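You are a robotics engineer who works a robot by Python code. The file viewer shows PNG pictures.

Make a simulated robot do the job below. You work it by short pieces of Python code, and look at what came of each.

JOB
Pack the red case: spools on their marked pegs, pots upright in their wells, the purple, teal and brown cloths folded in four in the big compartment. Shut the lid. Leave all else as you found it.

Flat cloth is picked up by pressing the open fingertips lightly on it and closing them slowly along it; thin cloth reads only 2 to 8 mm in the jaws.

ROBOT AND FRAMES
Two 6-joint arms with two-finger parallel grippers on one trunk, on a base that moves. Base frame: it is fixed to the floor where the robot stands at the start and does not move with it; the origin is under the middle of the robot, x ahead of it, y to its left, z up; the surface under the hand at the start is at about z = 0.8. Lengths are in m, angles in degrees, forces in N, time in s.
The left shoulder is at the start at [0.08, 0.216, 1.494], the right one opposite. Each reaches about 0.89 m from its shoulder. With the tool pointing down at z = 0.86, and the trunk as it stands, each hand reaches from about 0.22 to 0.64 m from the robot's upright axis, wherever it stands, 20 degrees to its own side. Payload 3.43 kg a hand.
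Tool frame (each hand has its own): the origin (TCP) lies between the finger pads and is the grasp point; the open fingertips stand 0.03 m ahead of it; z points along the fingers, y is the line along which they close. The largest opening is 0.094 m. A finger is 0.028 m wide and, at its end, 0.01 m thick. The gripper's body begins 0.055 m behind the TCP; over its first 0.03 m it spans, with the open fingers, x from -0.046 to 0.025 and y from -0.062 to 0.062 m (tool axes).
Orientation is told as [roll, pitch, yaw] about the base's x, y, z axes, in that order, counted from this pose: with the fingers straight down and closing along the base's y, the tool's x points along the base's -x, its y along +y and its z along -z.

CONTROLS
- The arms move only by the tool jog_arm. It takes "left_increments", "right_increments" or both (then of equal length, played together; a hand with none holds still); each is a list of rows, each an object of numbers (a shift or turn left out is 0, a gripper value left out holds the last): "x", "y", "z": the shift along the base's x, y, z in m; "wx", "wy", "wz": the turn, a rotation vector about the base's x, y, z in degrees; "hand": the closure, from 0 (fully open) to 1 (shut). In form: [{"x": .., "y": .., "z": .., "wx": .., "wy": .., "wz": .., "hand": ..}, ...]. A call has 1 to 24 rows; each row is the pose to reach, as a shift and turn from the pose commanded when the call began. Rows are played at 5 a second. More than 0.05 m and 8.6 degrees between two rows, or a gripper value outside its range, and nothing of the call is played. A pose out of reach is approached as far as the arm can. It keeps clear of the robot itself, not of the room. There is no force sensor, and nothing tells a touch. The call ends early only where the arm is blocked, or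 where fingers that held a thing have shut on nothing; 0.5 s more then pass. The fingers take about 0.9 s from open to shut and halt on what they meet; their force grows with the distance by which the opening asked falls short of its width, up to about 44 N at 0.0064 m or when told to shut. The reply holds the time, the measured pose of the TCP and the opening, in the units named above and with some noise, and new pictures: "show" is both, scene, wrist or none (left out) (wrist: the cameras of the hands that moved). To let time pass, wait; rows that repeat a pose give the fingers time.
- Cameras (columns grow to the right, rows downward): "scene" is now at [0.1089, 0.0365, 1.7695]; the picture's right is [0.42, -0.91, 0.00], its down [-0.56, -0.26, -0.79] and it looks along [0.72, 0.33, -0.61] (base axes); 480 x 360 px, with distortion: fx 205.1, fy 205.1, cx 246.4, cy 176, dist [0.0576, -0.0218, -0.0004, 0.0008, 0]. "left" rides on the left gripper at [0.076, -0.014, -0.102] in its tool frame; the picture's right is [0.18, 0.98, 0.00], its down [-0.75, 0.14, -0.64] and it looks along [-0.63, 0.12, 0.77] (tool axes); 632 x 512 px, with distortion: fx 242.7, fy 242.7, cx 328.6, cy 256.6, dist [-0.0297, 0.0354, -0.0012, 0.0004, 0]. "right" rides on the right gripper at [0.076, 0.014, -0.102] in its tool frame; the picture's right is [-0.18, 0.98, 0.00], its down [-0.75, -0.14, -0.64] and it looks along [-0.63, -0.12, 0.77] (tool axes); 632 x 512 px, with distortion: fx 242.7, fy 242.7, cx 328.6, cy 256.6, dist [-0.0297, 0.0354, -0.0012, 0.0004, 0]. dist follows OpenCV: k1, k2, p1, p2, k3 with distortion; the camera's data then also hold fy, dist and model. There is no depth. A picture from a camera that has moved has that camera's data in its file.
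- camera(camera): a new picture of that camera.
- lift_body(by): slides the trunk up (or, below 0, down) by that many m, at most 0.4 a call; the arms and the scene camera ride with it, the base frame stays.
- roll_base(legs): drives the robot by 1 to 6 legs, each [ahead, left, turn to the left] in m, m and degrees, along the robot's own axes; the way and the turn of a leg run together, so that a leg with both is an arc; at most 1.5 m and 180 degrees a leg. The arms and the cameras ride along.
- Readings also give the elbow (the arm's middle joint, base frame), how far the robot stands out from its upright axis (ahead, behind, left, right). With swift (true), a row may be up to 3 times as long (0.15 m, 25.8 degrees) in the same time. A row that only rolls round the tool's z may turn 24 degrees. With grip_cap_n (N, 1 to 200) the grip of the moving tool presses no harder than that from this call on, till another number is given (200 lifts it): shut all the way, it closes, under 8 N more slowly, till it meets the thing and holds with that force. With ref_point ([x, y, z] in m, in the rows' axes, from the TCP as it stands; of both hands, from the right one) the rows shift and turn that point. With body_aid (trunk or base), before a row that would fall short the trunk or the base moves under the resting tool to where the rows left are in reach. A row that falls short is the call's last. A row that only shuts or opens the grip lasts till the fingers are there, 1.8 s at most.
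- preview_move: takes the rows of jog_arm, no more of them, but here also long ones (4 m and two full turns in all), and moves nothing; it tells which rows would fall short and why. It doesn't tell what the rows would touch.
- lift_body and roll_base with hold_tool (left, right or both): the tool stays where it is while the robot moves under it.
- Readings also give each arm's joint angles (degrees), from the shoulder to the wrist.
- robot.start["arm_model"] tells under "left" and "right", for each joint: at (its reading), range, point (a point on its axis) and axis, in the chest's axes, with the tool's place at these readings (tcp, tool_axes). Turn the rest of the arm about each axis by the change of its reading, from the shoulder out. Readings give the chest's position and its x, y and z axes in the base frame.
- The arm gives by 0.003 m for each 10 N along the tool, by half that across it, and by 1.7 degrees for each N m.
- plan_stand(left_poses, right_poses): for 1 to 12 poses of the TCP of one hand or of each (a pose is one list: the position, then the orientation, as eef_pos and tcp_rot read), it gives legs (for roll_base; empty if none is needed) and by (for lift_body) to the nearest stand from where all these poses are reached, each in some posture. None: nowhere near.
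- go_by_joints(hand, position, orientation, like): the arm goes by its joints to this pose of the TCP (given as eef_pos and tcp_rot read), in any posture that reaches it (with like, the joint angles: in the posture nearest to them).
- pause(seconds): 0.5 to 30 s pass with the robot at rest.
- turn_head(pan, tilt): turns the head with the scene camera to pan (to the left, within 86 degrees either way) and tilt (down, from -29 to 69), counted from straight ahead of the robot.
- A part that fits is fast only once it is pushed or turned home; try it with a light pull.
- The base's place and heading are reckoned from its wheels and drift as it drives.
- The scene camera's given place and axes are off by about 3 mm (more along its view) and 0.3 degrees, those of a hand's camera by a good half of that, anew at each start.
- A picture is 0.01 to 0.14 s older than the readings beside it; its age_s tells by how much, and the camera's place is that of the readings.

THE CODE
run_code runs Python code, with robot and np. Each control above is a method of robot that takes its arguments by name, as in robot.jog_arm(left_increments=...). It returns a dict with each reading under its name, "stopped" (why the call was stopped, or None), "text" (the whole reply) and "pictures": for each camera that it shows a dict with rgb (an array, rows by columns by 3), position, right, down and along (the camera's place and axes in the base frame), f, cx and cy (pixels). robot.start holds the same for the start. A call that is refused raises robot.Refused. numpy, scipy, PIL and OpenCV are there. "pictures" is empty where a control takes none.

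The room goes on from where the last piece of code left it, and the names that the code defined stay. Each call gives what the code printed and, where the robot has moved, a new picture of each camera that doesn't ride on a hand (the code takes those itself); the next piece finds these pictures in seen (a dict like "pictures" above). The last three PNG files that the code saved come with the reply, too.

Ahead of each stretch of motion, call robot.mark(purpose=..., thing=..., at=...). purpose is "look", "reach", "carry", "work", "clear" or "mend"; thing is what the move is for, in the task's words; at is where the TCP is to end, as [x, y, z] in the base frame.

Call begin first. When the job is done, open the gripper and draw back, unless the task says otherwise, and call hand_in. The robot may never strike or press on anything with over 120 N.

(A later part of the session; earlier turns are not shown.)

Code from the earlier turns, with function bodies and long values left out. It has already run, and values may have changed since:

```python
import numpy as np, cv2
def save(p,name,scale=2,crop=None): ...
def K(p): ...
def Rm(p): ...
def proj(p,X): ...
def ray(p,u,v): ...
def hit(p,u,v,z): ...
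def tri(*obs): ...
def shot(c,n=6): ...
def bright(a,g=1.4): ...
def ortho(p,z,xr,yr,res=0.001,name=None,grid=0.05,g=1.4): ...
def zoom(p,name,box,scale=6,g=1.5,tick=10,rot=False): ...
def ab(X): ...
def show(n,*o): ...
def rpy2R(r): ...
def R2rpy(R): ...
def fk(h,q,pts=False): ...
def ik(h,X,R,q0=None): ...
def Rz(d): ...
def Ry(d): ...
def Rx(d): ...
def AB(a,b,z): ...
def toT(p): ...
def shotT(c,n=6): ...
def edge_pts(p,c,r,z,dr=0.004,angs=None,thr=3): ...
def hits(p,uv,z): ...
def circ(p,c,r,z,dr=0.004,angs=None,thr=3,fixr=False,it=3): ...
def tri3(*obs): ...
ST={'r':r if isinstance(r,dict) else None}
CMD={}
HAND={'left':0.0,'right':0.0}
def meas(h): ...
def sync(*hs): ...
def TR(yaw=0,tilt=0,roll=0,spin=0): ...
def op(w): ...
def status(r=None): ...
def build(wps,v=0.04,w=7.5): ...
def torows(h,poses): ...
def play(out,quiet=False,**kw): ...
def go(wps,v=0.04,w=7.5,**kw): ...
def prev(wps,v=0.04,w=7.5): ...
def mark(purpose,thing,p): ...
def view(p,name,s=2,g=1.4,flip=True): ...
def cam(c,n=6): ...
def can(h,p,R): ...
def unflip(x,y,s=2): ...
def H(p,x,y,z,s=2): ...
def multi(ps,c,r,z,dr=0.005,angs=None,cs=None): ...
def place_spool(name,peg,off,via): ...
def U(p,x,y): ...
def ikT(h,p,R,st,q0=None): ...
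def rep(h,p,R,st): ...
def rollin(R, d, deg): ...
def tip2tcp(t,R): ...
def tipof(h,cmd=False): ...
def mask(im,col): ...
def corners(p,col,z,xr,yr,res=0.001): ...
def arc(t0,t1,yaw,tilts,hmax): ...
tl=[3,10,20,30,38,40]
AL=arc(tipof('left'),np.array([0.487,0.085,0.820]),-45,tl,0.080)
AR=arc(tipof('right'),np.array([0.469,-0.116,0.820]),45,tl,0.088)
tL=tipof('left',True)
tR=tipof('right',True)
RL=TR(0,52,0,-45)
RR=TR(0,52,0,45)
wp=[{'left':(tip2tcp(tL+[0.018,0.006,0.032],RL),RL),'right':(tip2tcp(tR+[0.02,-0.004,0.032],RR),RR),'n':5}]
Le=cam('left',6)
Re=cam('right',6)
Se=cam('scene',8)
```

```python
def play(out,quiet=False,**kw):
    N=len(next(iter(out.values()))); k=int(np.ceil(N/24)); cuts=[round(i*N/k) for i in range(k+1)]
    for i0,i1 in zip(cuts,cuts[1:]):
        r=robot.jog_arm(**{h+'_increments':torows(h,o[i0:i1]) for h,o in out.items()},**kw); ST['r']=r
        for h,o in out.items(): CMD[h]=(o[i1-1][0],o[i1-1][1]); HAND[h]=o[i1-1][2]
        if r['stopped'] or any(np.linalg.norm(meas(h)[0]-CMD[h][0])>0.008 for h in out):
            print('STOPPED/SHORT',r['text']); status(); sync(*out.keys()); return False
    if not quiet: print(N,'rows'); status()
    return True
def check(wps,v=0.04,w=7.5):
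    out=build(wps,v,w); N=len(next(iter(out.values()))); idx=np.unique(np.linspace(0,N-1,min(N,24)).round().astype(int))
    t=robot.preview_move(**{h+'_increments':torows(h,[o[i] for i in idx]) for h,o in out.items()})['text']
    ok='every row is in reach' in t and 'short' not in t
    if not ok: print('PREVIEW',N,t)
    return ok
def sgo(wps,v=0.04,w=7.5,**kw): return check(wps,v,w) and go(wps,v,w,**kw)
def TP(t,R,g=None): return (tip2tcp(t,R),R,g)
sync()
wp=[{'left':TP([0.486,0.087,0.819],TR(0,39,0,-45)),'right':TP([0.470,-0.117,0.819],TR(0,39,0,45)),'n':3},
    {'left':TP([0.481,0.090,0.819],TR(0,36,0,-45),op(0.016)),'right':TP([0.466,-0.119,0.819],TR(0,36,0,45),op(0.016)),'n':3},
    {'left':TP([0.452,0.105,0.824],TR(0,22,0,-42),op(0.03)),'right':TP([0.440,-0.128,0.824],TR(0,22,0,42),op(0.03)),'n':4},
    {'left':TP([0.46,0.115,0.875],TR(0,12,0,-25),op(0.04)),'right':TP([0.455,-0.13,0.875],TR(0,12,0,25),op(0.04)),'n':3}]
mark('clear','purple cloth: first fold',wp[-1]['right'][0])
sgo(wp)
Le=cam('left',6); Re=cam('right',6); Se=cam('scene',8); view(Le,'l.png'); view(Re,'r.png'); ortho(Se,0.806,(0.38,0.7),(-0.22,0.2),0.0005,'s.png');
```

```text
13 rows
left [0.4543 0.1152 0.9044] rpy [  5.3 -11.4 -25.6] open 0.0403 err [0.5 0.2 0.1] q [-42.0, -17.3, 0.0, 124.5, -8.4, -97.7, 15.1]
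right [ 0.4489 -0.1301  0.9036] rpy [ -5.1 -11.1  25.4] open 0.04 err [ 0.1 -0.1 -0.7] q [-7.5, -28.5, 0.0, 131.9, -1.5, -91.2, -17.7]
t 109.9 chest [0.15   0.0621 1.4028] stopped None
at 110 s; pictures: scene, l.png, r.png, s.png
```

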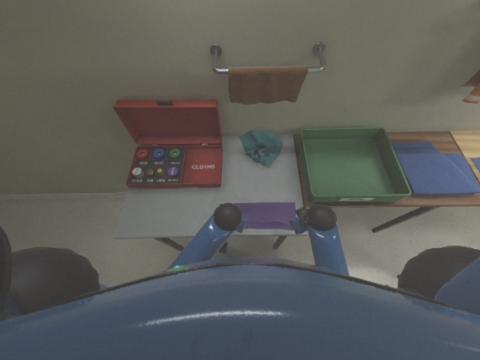

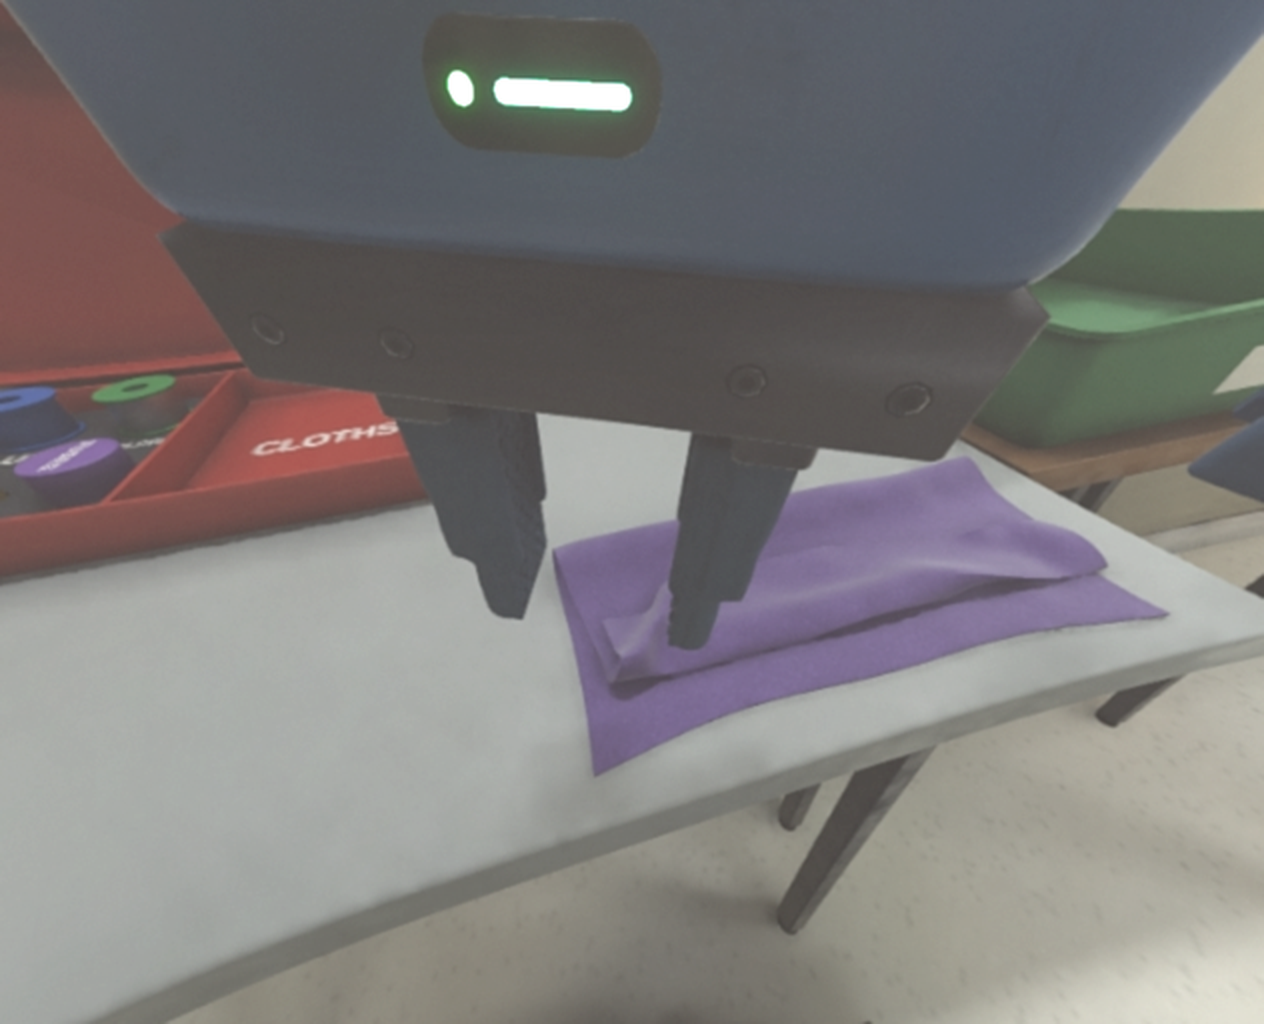

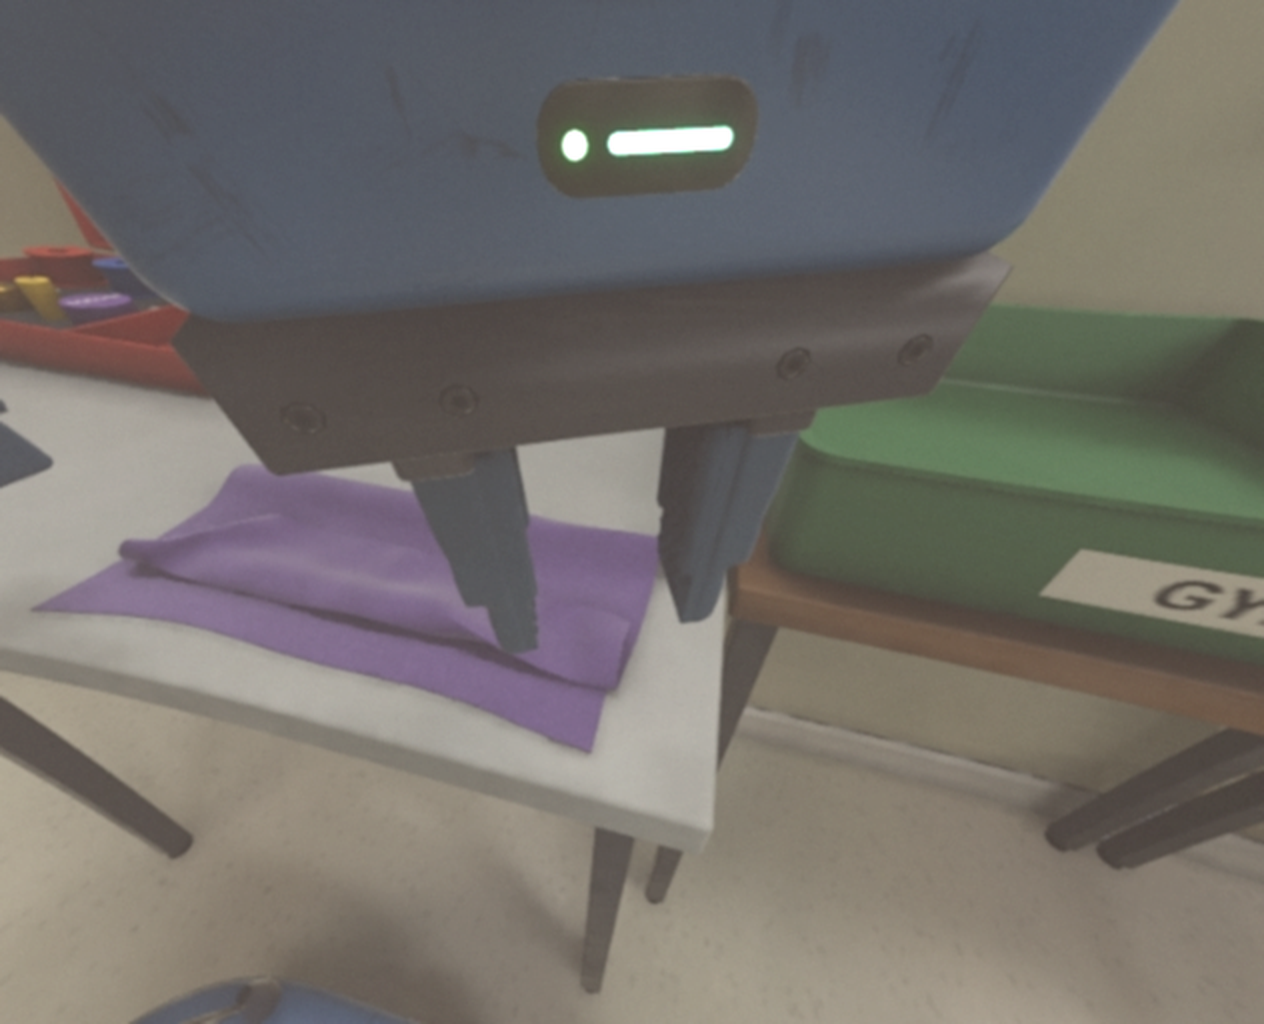

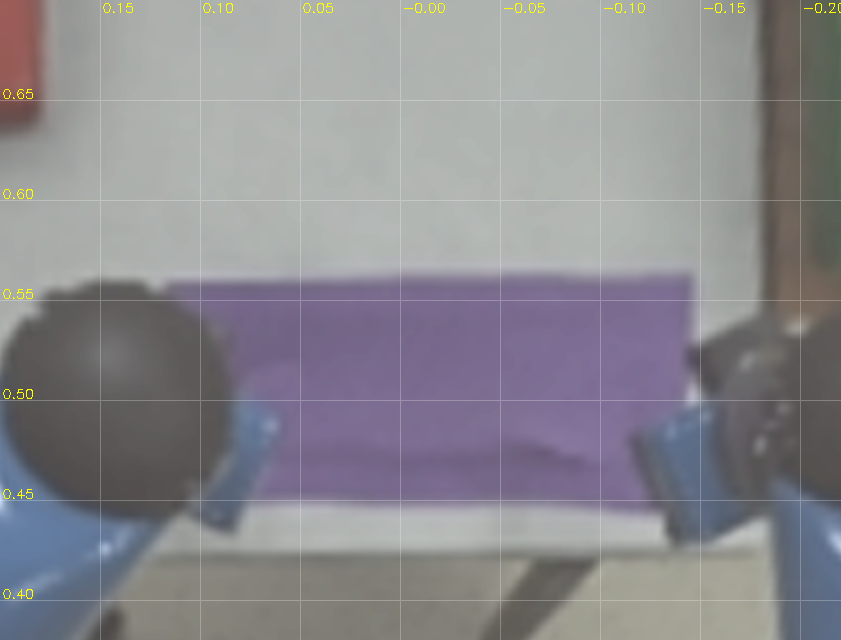

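```python
Le=cam('left',16); Re=cam('right',16)
def enh(im,lo=2,hi=99.5):
    g=im.astype(float); a,b=np.percentile(g,lo),np.percentile(g,hi); return np.clip((g-a)/(b-a)*255,0,255).astype(np.uint8)
def ortho2(p,z,xr,yr,res,name,grid=0.02):
    q=dict(p); lab=cv2.cvtColor(p['rgb'],cv2.COLOR_RGB2LAB); lab[...,0]=cv2.createCLAHE(3.5,(8,8)).apply(lab[...,0]); q['rgb']=cv2.cvtColor(lab,cv2.COLOR_LAB2RGB)
    return ortho(q,z,xr,yr,res,name,grid,g=1.25)
def clahe(p,c=3.5):
    q=dict(p); lab=cv2.cvtColor(p['rgb'],cv2.COLOR_RGB2LAB); lab[...,0]=cv2.createCLAHE(c,(8,8)).apply(lab[...,0]); q['rgb']=cv2.cvtColor(lab,cv2.COLOR_LAB2RGB); return q
ortho2(Le,0.81,(0.41,0.60),(-0.17,0.16),0.00027,'l.png'); ortho2(Re,0.81,(0.41,0.60),(-0.17,0.16),0.00027,'r.png')
zoom(clahe(Le),'z.png',(260,110,380,250),8,g=1.3,rot=True,tick=0)
```

```text
at 110 s; pictures: l.png, r.png, z.png
```

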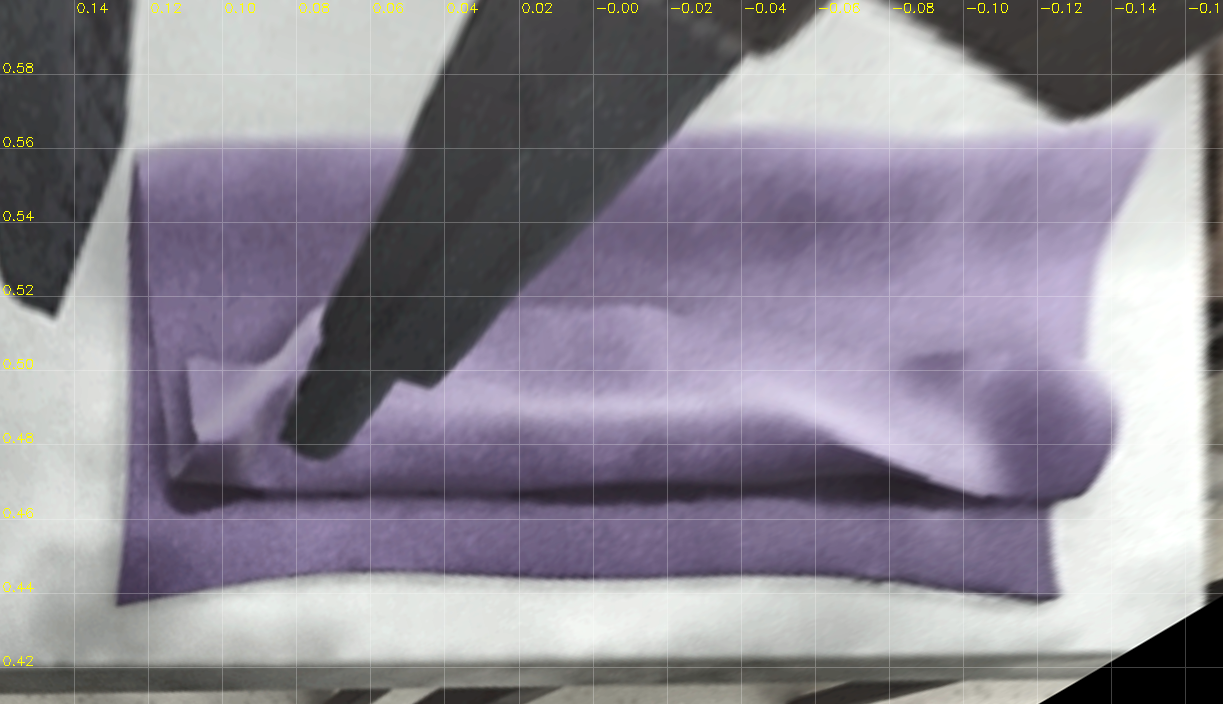

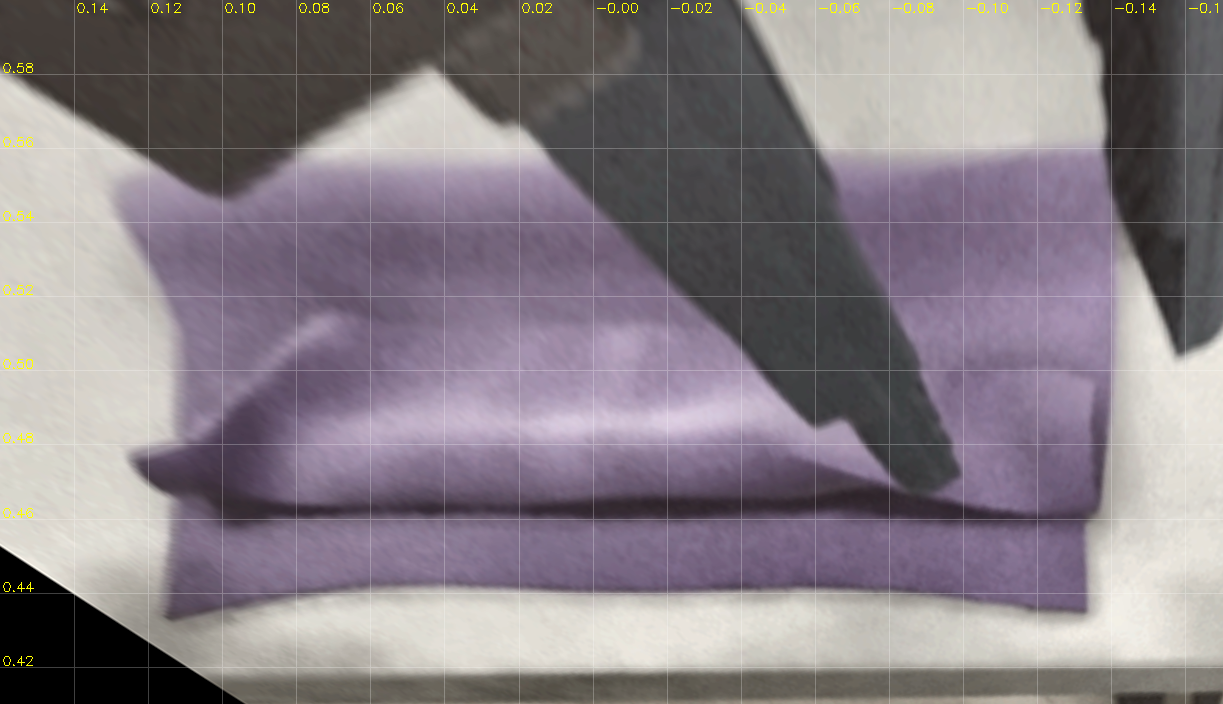

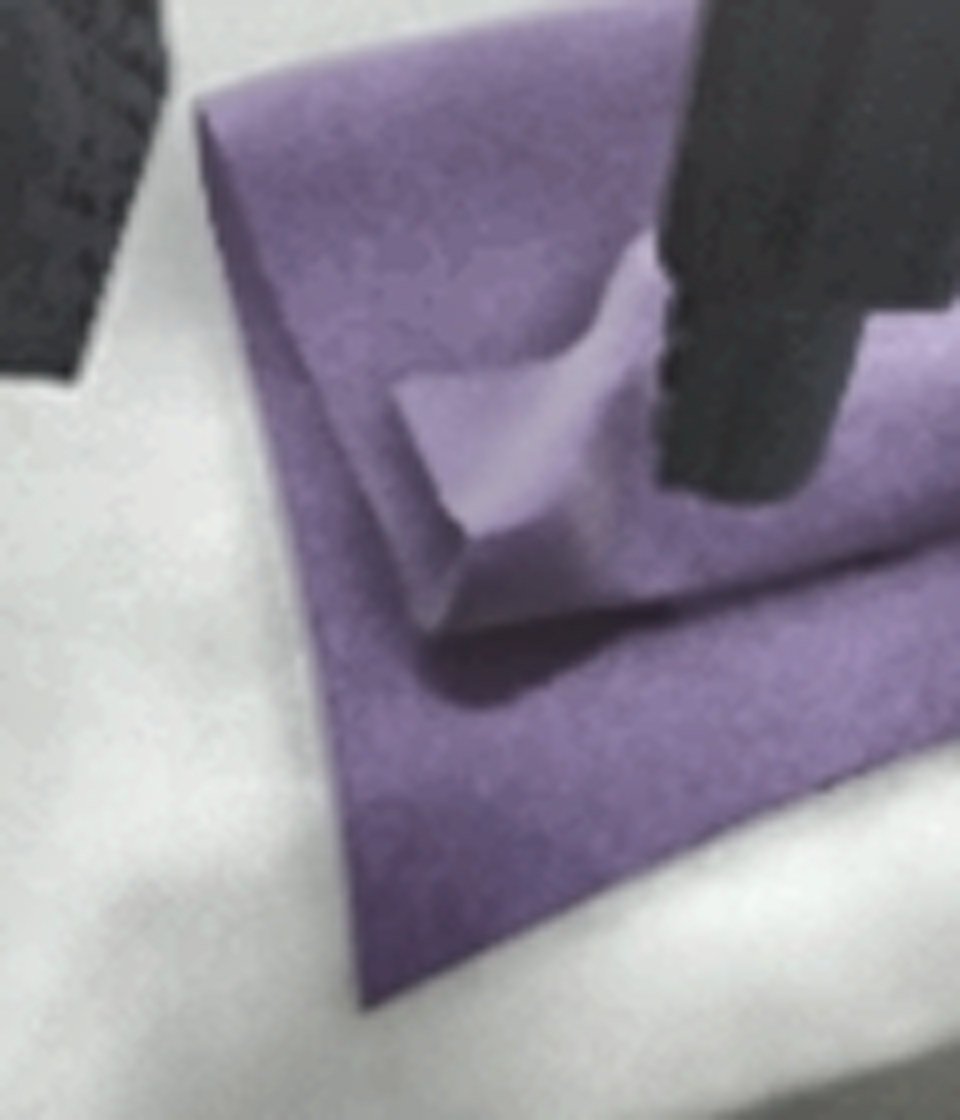

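```python
NL=H(Le,597,775,0.8045); NR=H(Re,592,750,0.803); print(NL,NR,H(Le,1167,613,0.8045),H(Re,33,610,0.803))
print('table edge',H(Le,640,835,0.804),H(Re,600,810,0.8025))
def pair(c,gam,d,tilt=0,splay=0,g=None,dz=0):
    """tip poses of both hands: centre c, pair yaw gam, half spacing d; fingers close along the pair's forward axis"""
    c=np.array(c,float); t=Rz(gam)@np.array([0,1.,0])
    RL=TR(gam,tilt,-splay,-90); RR=TR(gam,tilt,splay,90)
    return {'left':TP(c+d*t+[0,0,dz],RL,g),'right':TP(c-d*t-[0,0,dz],RR,g)}
print(pair([0,0,0],0,0.05,0,10)['left'][0])
def chain(wps):
    rows={h:torows(h,[(w[h][0],w[h][1],HAND[h]) for w in wps]) for h in ('left','right')}
    return robot.preview_move(left_increments=rows['left'],right_increments=rows['right'])['text']
base=[pair([0.45,0,0.87],0,0.118),pair([0.445,0,0.802],0,0.118),pair([0.55,0,0.93],0,0.118,20),pair([0.62,0,1.07],0,0.118,40)]
print(chain(base))
for gam in (-45,-60,-75,-90,45,60,90):
  for tilt in (30,):
    f=Rz(gam)@np.array([1.,0,0]); c=np.array([0.585,0.0,0])
    seq=base+[pair(c-0.09*f+[0,0,1.06],gam/2,0.118,40),pair(c-0.07*f+[0,0,1.04],gam,0.118,tilt),pair(c+0.065*f+[0,0,0.915],gam,0.118,tilt),pair(c-0.035*f+[0,0,0.818],gam,0.118,tilt)]
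    print(gam,tilt,chain(seq)[:330])
```

```text
[0.4391 0.1273 0.8045] [ 0.4392 -0.1331  0.803 ] [ 0.4414 -0.1329  0.8045] [0.4361 0.1246 0.803 ]
table edge [0.417  0.1179 0.804 ] [ 0.4202 -0.1412  0.8025]
[0.     0.0552 0.0295]
every row is in reach
-45 30 left hand would fall short: row 5 (row 5: joint 3 at its end (1 is at the shoulder); short by 0.015 m and 4.0 degrees; another posture of the arm reaches the last pose; with body_aid the robot looks for a place from which the rows are in reach)
right hand would fall short: row 5, 6, 7 (row 5: joint 3 at its end (1 is at the shou
-60 30 right hand would fall short: row 5, 6, 7 (row 5: joint 3 at its end (1 is at the shoulder); short by 0.117 m and 20.0 degrees; no clear posture reaches the last pose from here; it does with the base 0.071 m ahead and 0.071 to the left; it does with the tool turned by [14.0, 2.0, 5.0] degrees about the base axes; with body_aid th
-75 30 right hand would fall short: row 5, 6, 7, 8 (row 5: joint 5 at its end (1 is at the shoulder); short by 0.052 m and 12.0 degrees; no clear posture reaches the last pose from here; it does with the base 0.071 m ahead and 0.071 to the left; it does with the tool turned by [25.0, 16.0, 0.0] degrees about the base axes; with body_ai
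-90 30 right hand would fall short: row 5, 6, 7, 8 (row 5: joint 5 at its end (1 is at the shoulder); short by 0.065 m and 16.0 degrees; no clear posture reaches the last pose from here; it does with the base -0.071 m ahead and 0.071 to the left; with body_aid the robot looks for a place from which the rows are in reach)
45 30 left hand would fall short: row 5, 6, 7, 8 (row 5: joint 5 at its end (1 is at the shoulder); short by 0.05 m and 7.0 degrees; no clear posture reaches the last pose from here; it does with the base -0.1 m ahead and 0.0 to the left; it does with the tool turned by [-13.0, 7.0, 0.0] degrees about the base axes; with body_aid the 
60 30 left hand would fall short: row 5, 6, 7, 8 (row 5: joint 5 at its end (1 is at the shoulder); short by 0.074 m and 13.0 degrees; no clear posture reaches the last pose from here; it does with the base -0.1 m ahead and 0.0 to the left; it does with the tool turned by [-15.0, 3.0, 0.0] degrees about the base axes; with body_aid th
90 30 left hand would fall short: row 5, 6, 7, 8 (row 5: joint 5 at its end (1 is at the shoulder); short by 0.09 m and 23.0 degrees; no clear posture reaches the last pose from here; it does with the base -0.071 m ahead and -0.071 to the left; it does with the tool turned by [-29.0, -9.0, 0.0] degrees about the base axes; with body_a
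at 110 s; pictures: scene
```

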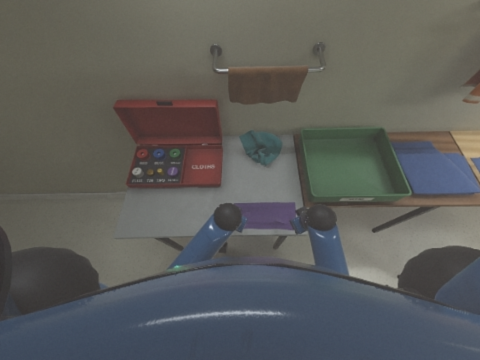

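```python
import re
def brief(t): return 'OK' if 'every row' in t and 'short' not in t else ' | '.join(re.findall(r'(\w+ hand) would fall short: (row [\d, ]+)\(row \d+: ([^;]*);',t).__repr__().split('), ('))
for c in ([0.50,-0.08],[0.62,0.08],[0.50,0.08],[0.62,-0.08]):
  for gam in (0,45,60,90,-45,-60,-90):
    o=[]
    for sp in (0,8,15,22):
        seq=[pair([0.52,0,0.86],gam/2,0.118,5,sp/2),pair(c+[0.85],gam,0.08,0,sp),pair(c+[0.803],gam,0.05,0,sp)]
        o.append(brief(chain(seq)))
    print(c,gam,[x if x=='OK' else x[3:70] for x in o])
```

```text
[0.5, -0.08] 0 ['OK', 'OK', 'OK', 'OK']
[0.5, -0.08] 45 ['OK', 'OK', 'OK', "right hand', 'row 2 ', 'joint 5 at its end (1 is at the shoulder)')"]
[0.5, -0.08] 60 ['left hand\', \'row 2, 3 \', "the arm would meet the robot\'s body" | \'r', 'left hand\', \'row 3 \', "the arm would meet the robot\'s body")]', 'left hand\', \'row 2, 3 \', "the arm would meet the robot\'s body")]', 'left hand\', \'row 2, 3 \', "the arm would meet the robot\'s body" | \'r']
[0.5, -0.08] 90 ['left hand\', \'row 2, 3 \', "the arm would meet the robot\'s body")]', 'left hand\', \'row 2, 3 \', "the arm would meet the robot\'s body")]', 'left hand\', \'row 2, 3 \', "the arm would meet the robot\'s body")]', 'left hand\', \'row 2, 3 \', "the arm would meet the robot\'s body" | \'r']
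[0.5, -0.08] -45 ['OK', 'OK', 'OK', 'OK']
[0.5, -0.08] -60 ['OK', 'OK', 'OK', 'OK']
[0.5, -0.08] -90 ["left hand', 'row 3 ', 'the arm would meet the other arm')]", 'OK', 'OK', 'OK']
[0.62, 0.08] 0 ['OK', 'OK', 'OK', 'OK']
[0.62, 0.08] 45 ['OK', 'OK', 'OK', 'OK']
[0.62, 0.08] 60 ['OK', 'OK', 'OK', 'OK']
[0.62, 0.08] 90 ['OK', "right hand', 'row 3 ', 'the arm would meet the other arm')]", 'OK', "right hand', 'row 2, 3 ', 'the arm is stretched')]"]
[0.62, 0.08] -45 ['OK', 'OK', 'OK', 'OK']
[0.62, 0.08] -60 ['OK', 'OK', 'OK', 'OK']
[0.62, 0.08] -90 ["left hand', 'row 3 ', 'the arm would meet the other arm' | 'right h", "left hand', 'row 3 ', 'the arm would meet the other arm' | 'right h", 'OK', 'OK']
[0.5, 0.08] 0 ['OK', 'OK', 'OK', 'OK']
[0.5, 0.08] 45 ['OK', 'OK', 'OK', 'OK']
[0.5, 0.08] 60 ['OK', 'OK', 'OK', 'OK']
[0.5, 0.08] 90 ['OK', 'OK', 'OK', 'OK']
[0.5, 0.08] -45 ['OK', 'OK', 'OK', 'OK']
[0.5, 0.08] -60 ['OK', 'OK', 'OK', 'OK']
[0.5, 0.08] -90 ["left hand', 'row 3 ', 'the arm would meet the other arm' | 'right h", 'OK', 'OK', 'right hand\', \'row 2, 3 \', "the arm would meet the robot\'s body")]']
[0.62, -0.08] 0 ['OK', 'OK', 'OK', 'OK']
[0.62, -0.08] 45 ['OK', 'OK', 'OK', 'OK']
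[0.62, -0.08] 60 ["left hand', 'row 3 ', 'the arm would meet the other arm' | 'right h", 'OK', 'OK', 'OK']
[0.62, -0.08] 90 ["left hand', 'row 2, 3 ', 'the arm would meet the other arm' | 'righ", "left hand', 'row 2 ', 'the arm would meet the other arm' | 'right h", "left hand', 'row 2 ', 'the arm would meet the other arm' | 'right h", 'left hand\', \'row 2, 3 \', "the arm would meet the robot\'s body" | \'r']
[0.62, -0.08] -45 ['OK', 'OK', 'OK', 'OK']
[0.62, -0.08] -60 ['OK', 'OK', 'OK', "left hand', 'row 2, 3 ', 'the arm is stretched')]"]
[0.62, -0.08] -90 ["left hand', 'row 3 ', 'the arm would meet the other arm' | 'right h", "left hand', 'row 2, 3 ', 'the arm is stretched')]", "left hand', 'row 2, 3 ', 'the arm is stretched')]", "left hand', 'row 2, 3 ', 'the arm is stretched')]"]
at 110 s; pictures: scene
```

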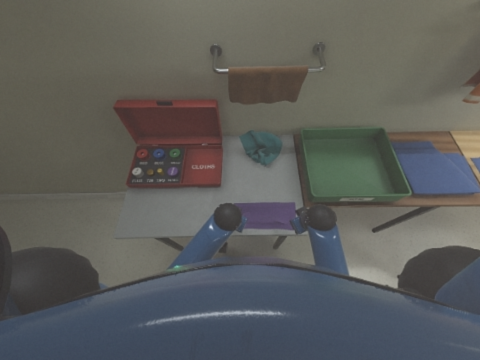

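```python
sync()
RL=TR(0,0,0,-90); RR=TR(0,0,0,90); ZP=0.7992
wp=[{'left':TP([0.447,0.114,0.832],TR(0,2,0,-82),op(0.028)),'right':TP([0.447,-0.121,0.832],TR(0,2,0,82),op(0.028))},
    {'left':TP([0.443,0.113,0.812],RL),'right':TP([0.443,-0.121,0.812],RR),'n':2},
    {'left':TP([0.443,0.113,ZP],RL),'right':TP([0.443,-0.121,ZP],RR),'n':3}]
mark('mend','purple cloth, near corners',wp[-1]['right'][0])
sgo(wp)
Lf=cam('left',8); Rf=cam('right',8)
def zz(p,name,box=(180,100,480,300),s=4): zoom(clahe(p,2),name,box,s,g=1.4,rot=True,tick=0)
zz(Lf,'l.png'); zz(Rf,'r.png')
```

```text
13 rows
left [0.4438 0.1127 0.8316] rpy [  0.3   0.3 -90. ] open 0.0293 err [ 0.8 -0.3  2.4] q [-37.9, -13.5, 0.0, 109.1, -0.4, -95.6, -52.1]
right [ 0.4434 -0.1215  0.8317] rpy [-0.4  0.3 89.9] open 0.029 err [ 0.4 -0.5  2.5] q [-8.7, -22.3, 0.0, 115.8, -0.3, -93.2, -81.2]
t 112.9 chest [0.1484 0.0625 1.4032] stopped None
at 113 s; pictures: scene, l.png, r.png
```

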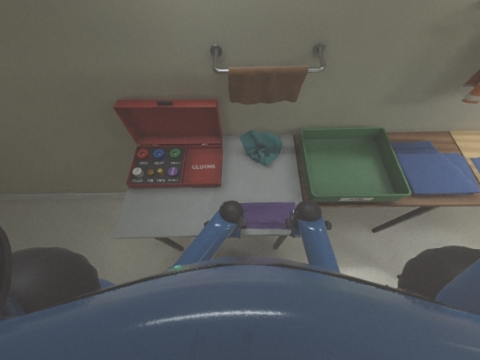

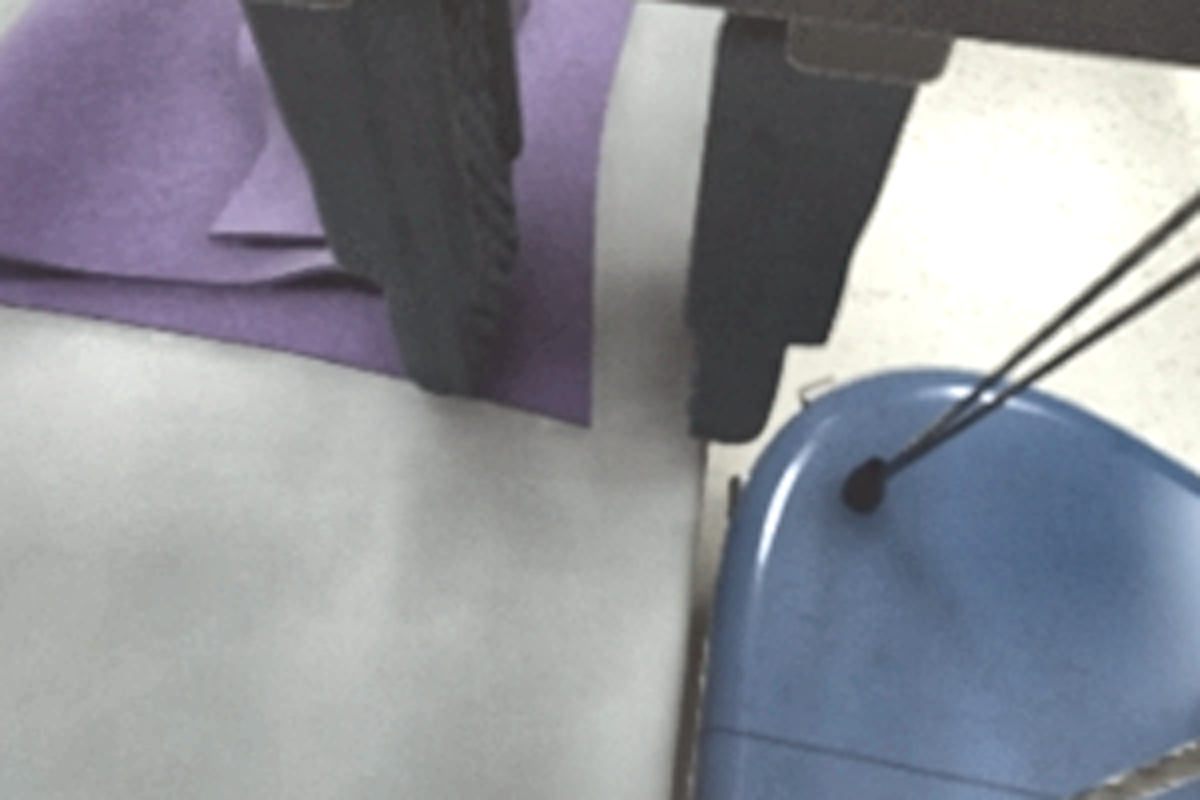

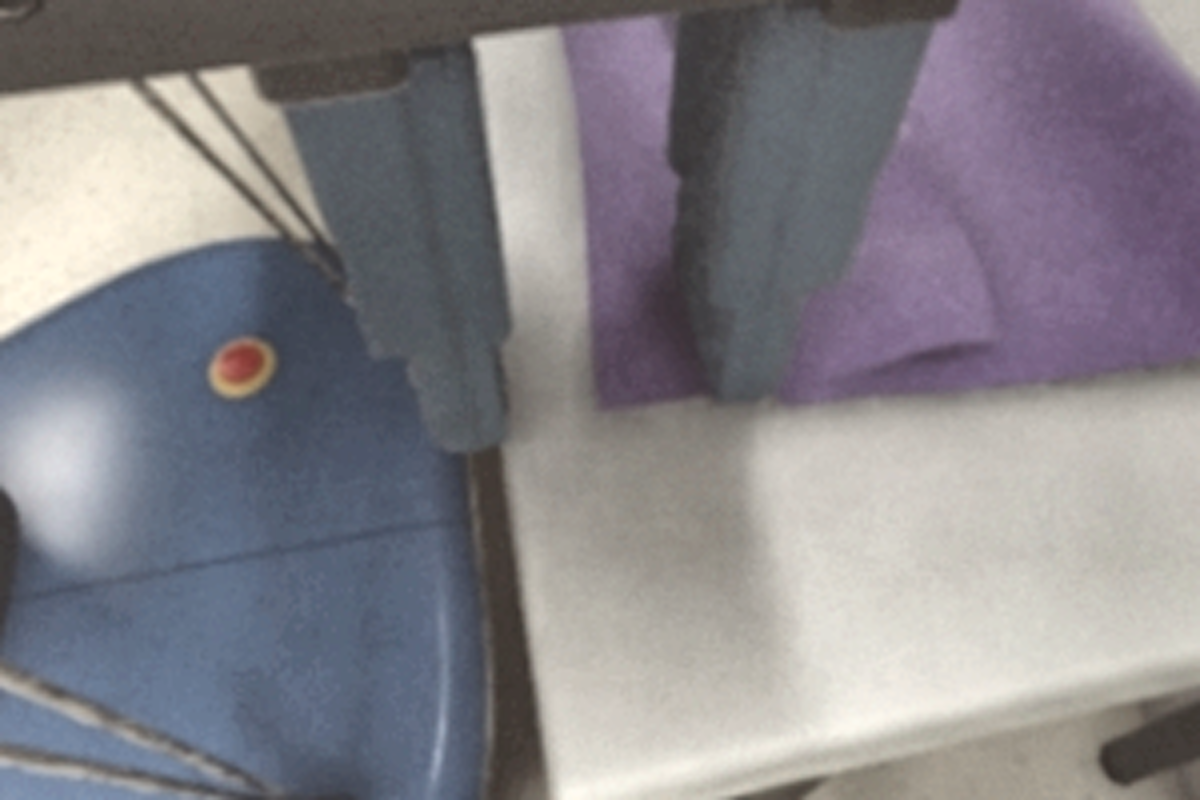

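```python
pl=CMD['left'][0].copy(); pr=CMD['right'][0].copy()
go([{'left':(pl+[0.011,0,0],None,1.0),'right':(pr+[0.011,0,0],None,1.0),'n':7},{'left':(pl+[0.012,0,0],),'right':(pr+[0.012,0,0],),'n':2}])
Lf=cam('left',8); Rf=cam('right',8); zz(Lf,'l.png'); zz(Rf,'r.png')
```

```text
9 rows
left [0.4544 0.1125 0.8318] rpy [  0.2   0.  -90.1] open 0.0 err [-0.6 -0.5  2.6] q [-36.3, -12.2, 0.0, 108.1, -0.1, -95.8, -53.8]
right [ 0.454  -0.121   0.8318] rpy [-0.5  0.3 90.1] open 0.0 err [-1.   0.   2.6] q [-8.5, -20.7, 0.0, 114.8, -0.4, -93.7, -81.6]
t 115.2 chest [0.1484 0.0625 1.4029] stopped None
at 115 s; pictures: scene, l.png, r.png
```

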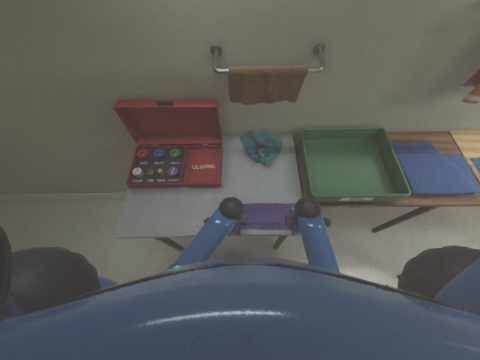

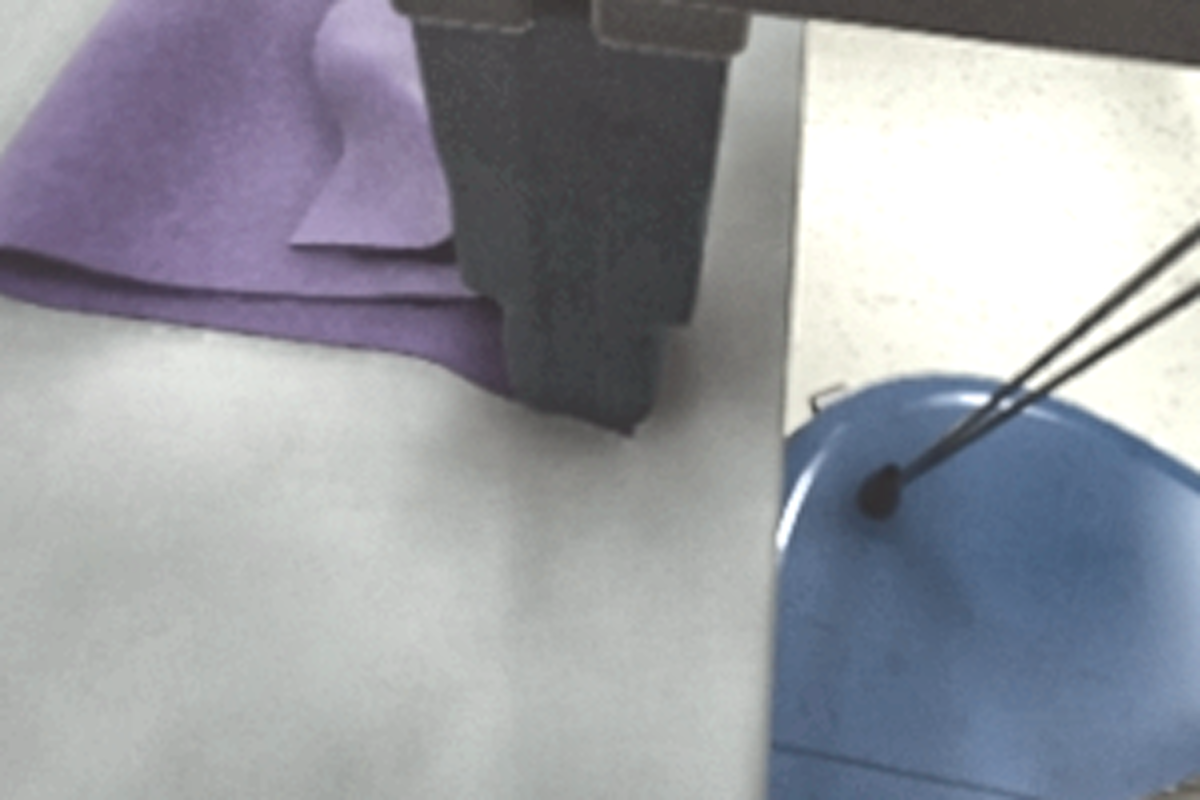

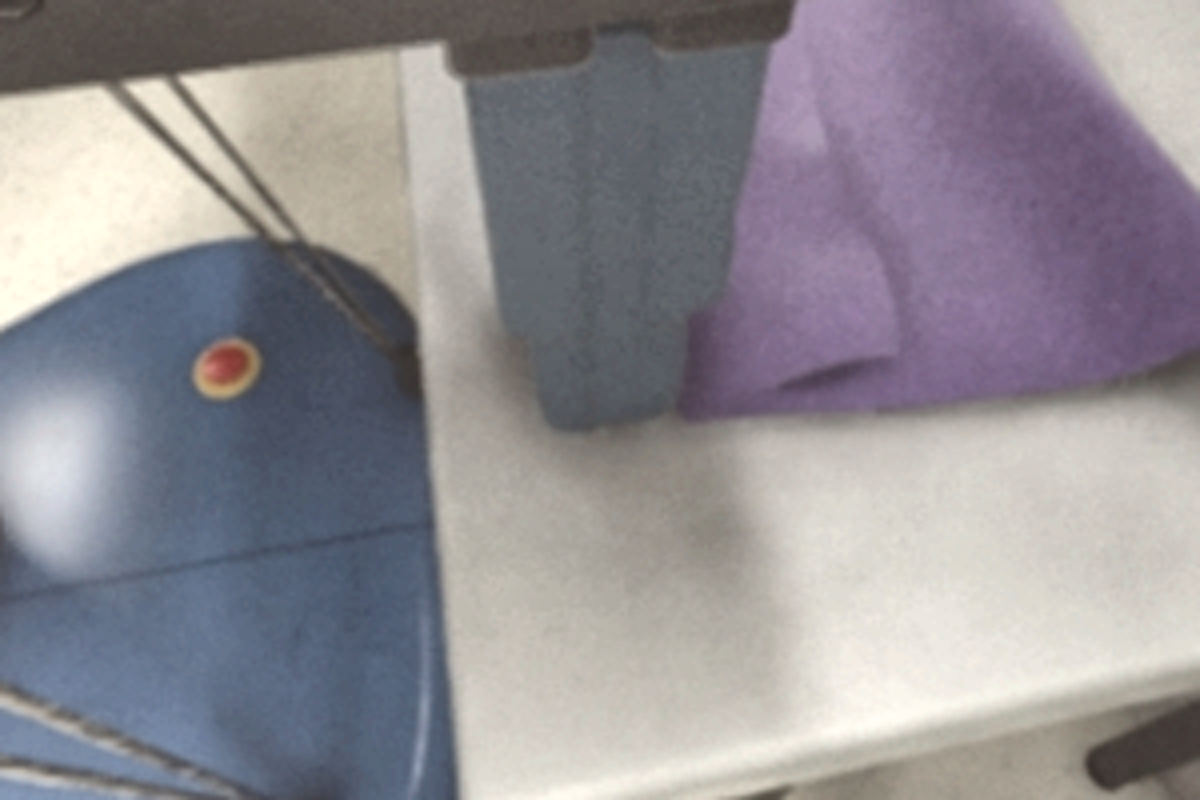

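```python
def LR(a,z,g=None,bl=0.113,br=-0.121): return {'left':TP([a,bl,z],RL,g),'right':TP([a,br,z],RR,g)}
wp=[{**LR(0.446,ZP),'n':2},{**LR(0.446,0.806),'n':1.5},{**LR(0.492,0.806),'n':4},{**LR(0.470,0.807,op(0.042)),'n':5}]
mark('mend','purple cloth, near corners',wp[-1]['right'][0])
sgo(wp)
Lf=cam('left',8); Rf=cam('right',8); zz(Lf,'l.png'); zz(Rf,'r.png')
```

```text
13 rows
left [0.4707 0.1131 0.8372] rpy [ -0.1   0.2 -90.1] open 0.0418 err [0.7 0.1 0.2] q [-34.4, -10.2, 0.0, 107.3, -0.1, -97.3, -55.6]
right [ 0.4703 -0.1216  0.8368] rpy [-0.2  0.3 90. ] open 0.0423 err [ 0.3 -0.6 -0.2] q [-7.9, -18.2, 0.0, 113.9, -0.3, -95.6, -82.2]
t 118.3 chest [0.1501 0.0621 1.4028] stopped None
at 118 s; pictures: scene, l.png, r.png
```

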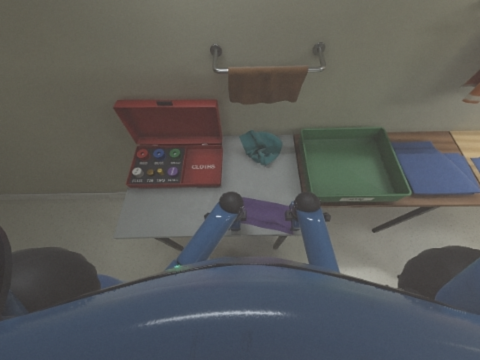

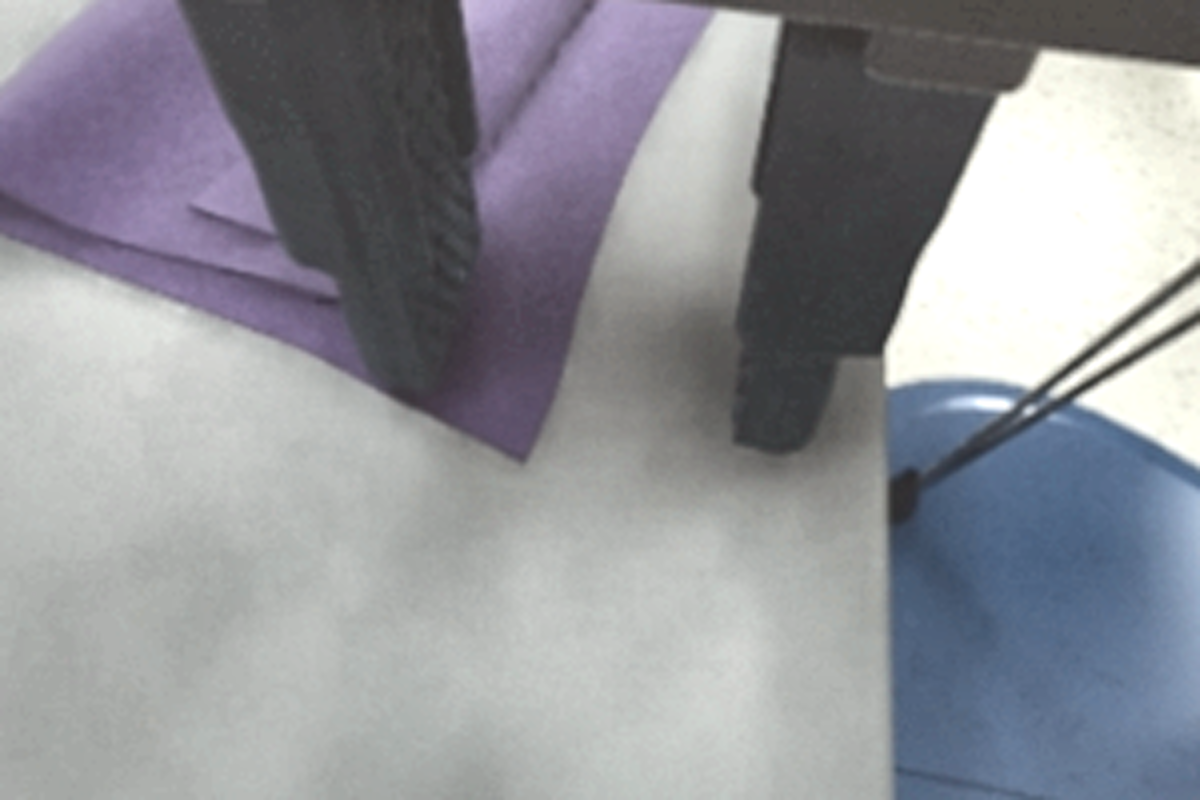

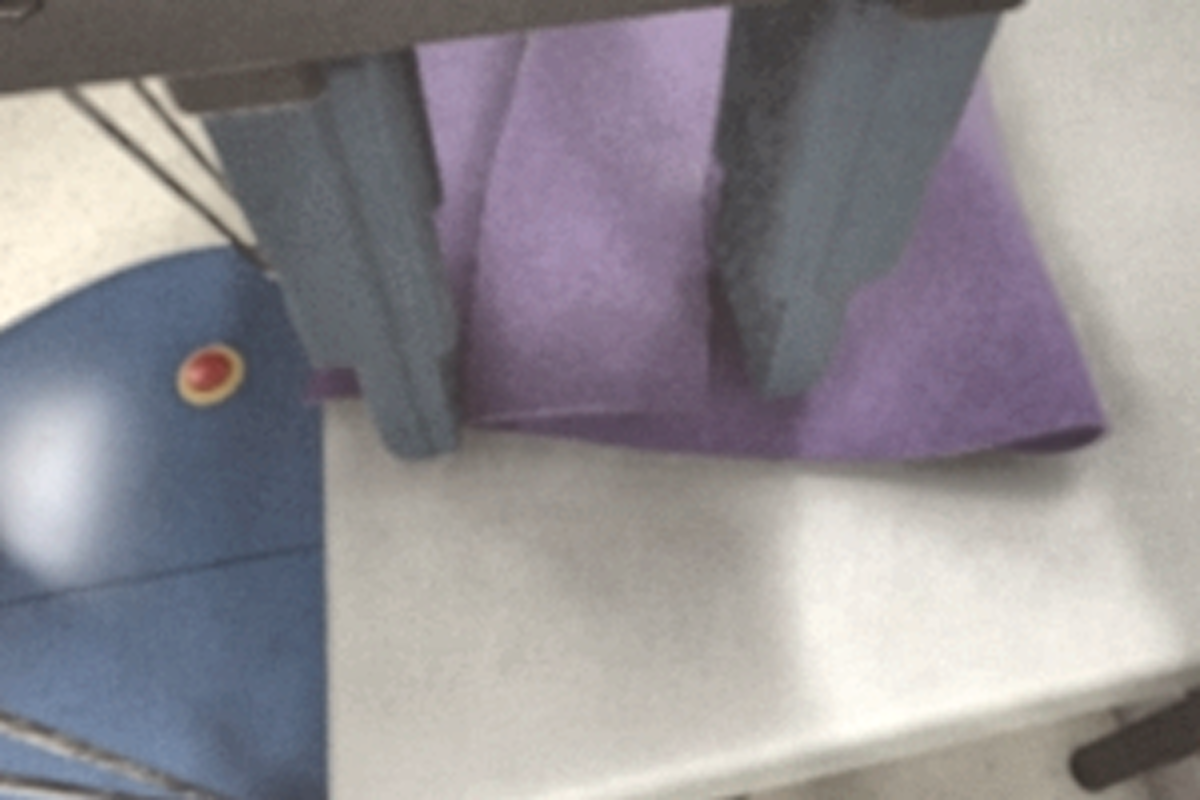

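```python
Sf=cam('scene',8); ortho(Sf,0.804,(0.38,0.66),(-0.2,0.18),0.0004,'s.png',grid=0.02)
ortho2(Lf,0.8045,(0.40,0.62),(-0.02,0.18),0.00025,'l.png'); ortho2(Rf,0.803,(0.39,0.58),(-0.18,0.02),0.00025,'r.png');
```

```text
at 118 s; pictures: s.png, l.png, r.png
```

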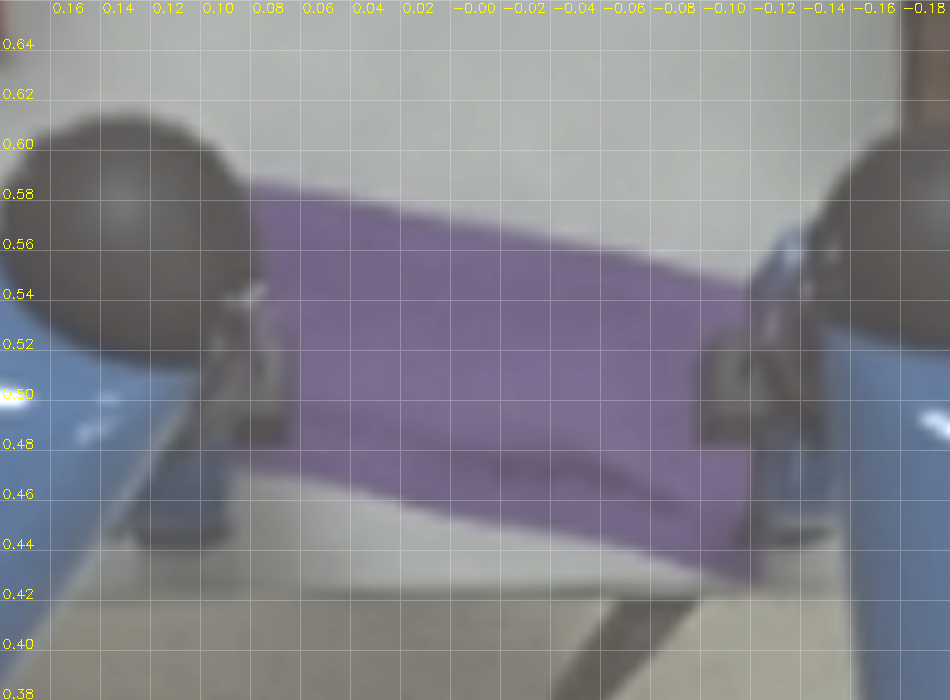

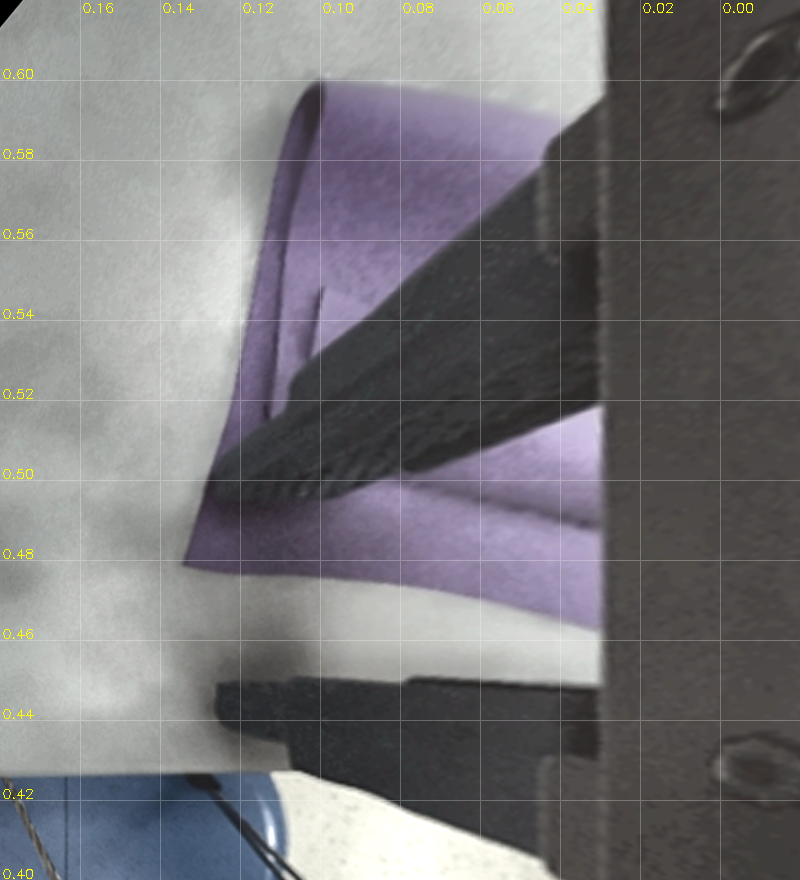

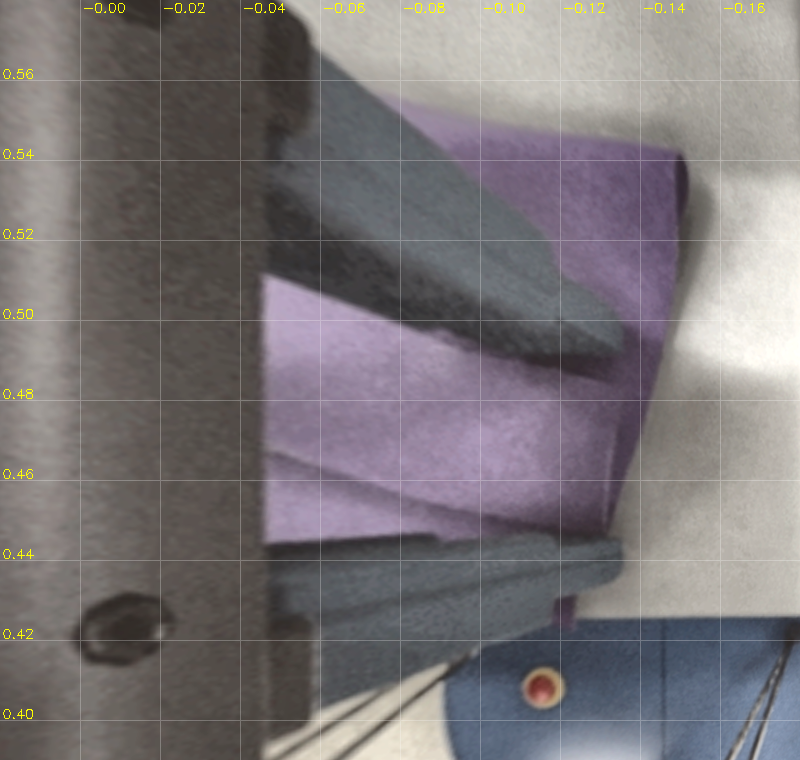

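```python
sync()
RL=TR(-8); RR=TR(-12)
gl=np.array([0.481,0.103,ZP]); gr=np.array([0.4345,-0.095,ZP])
wp=[{'left':TP([0.471,0.113,0.828],TR(0,0,0,-84)),'right':TP([0.468,-0.121,0.828],TR(0,0,0,82)),'n':2},
    {'left':TP(gl+[0,0,0.03],TR(-16),op(0.042)),'right':TP(gr+[0,0,0.03],TR(-2),op(0.042))},
    {'left':TP(gl+[0,0,0.012],RL),'right':TP(gr+[0,0,0.012],RR),'n':2},
    {'left':TP(gl,RL),'right':TP(gr,RR),'n':3}]
mark('mend','purple cloth, near corners',wp[-1]['right'][0])
sgo(wp,w=8.2)
Lf=cam('left',8); Rf=cam('right',8); zz(Lf,'l.png'); zz(Rf,'r.png')
```

```text
18 rows
left [0.4811 0.1022 0.8318] rpy [ 0.   0.  -8.1] open 0.0418 err [ 0.1 -0.8  2.6] q [-34.9, -7.8, 0.0, 104.0, 0.0, -96.2, 26.9]
right [ 0.4345 -0.0949  0.8312] rpy [  0.1  -0.3 -12. ] open 0.0423 err [-0.   0.1  2. ] q [-16.0, -22.9, 0.0, 116.1, 0.0, -92.9, 27.9]
t 122.1 chest [0.1488 0.0624 1.4031] stopped None
at 122 s; pictures: scene, l.png, r.png
```

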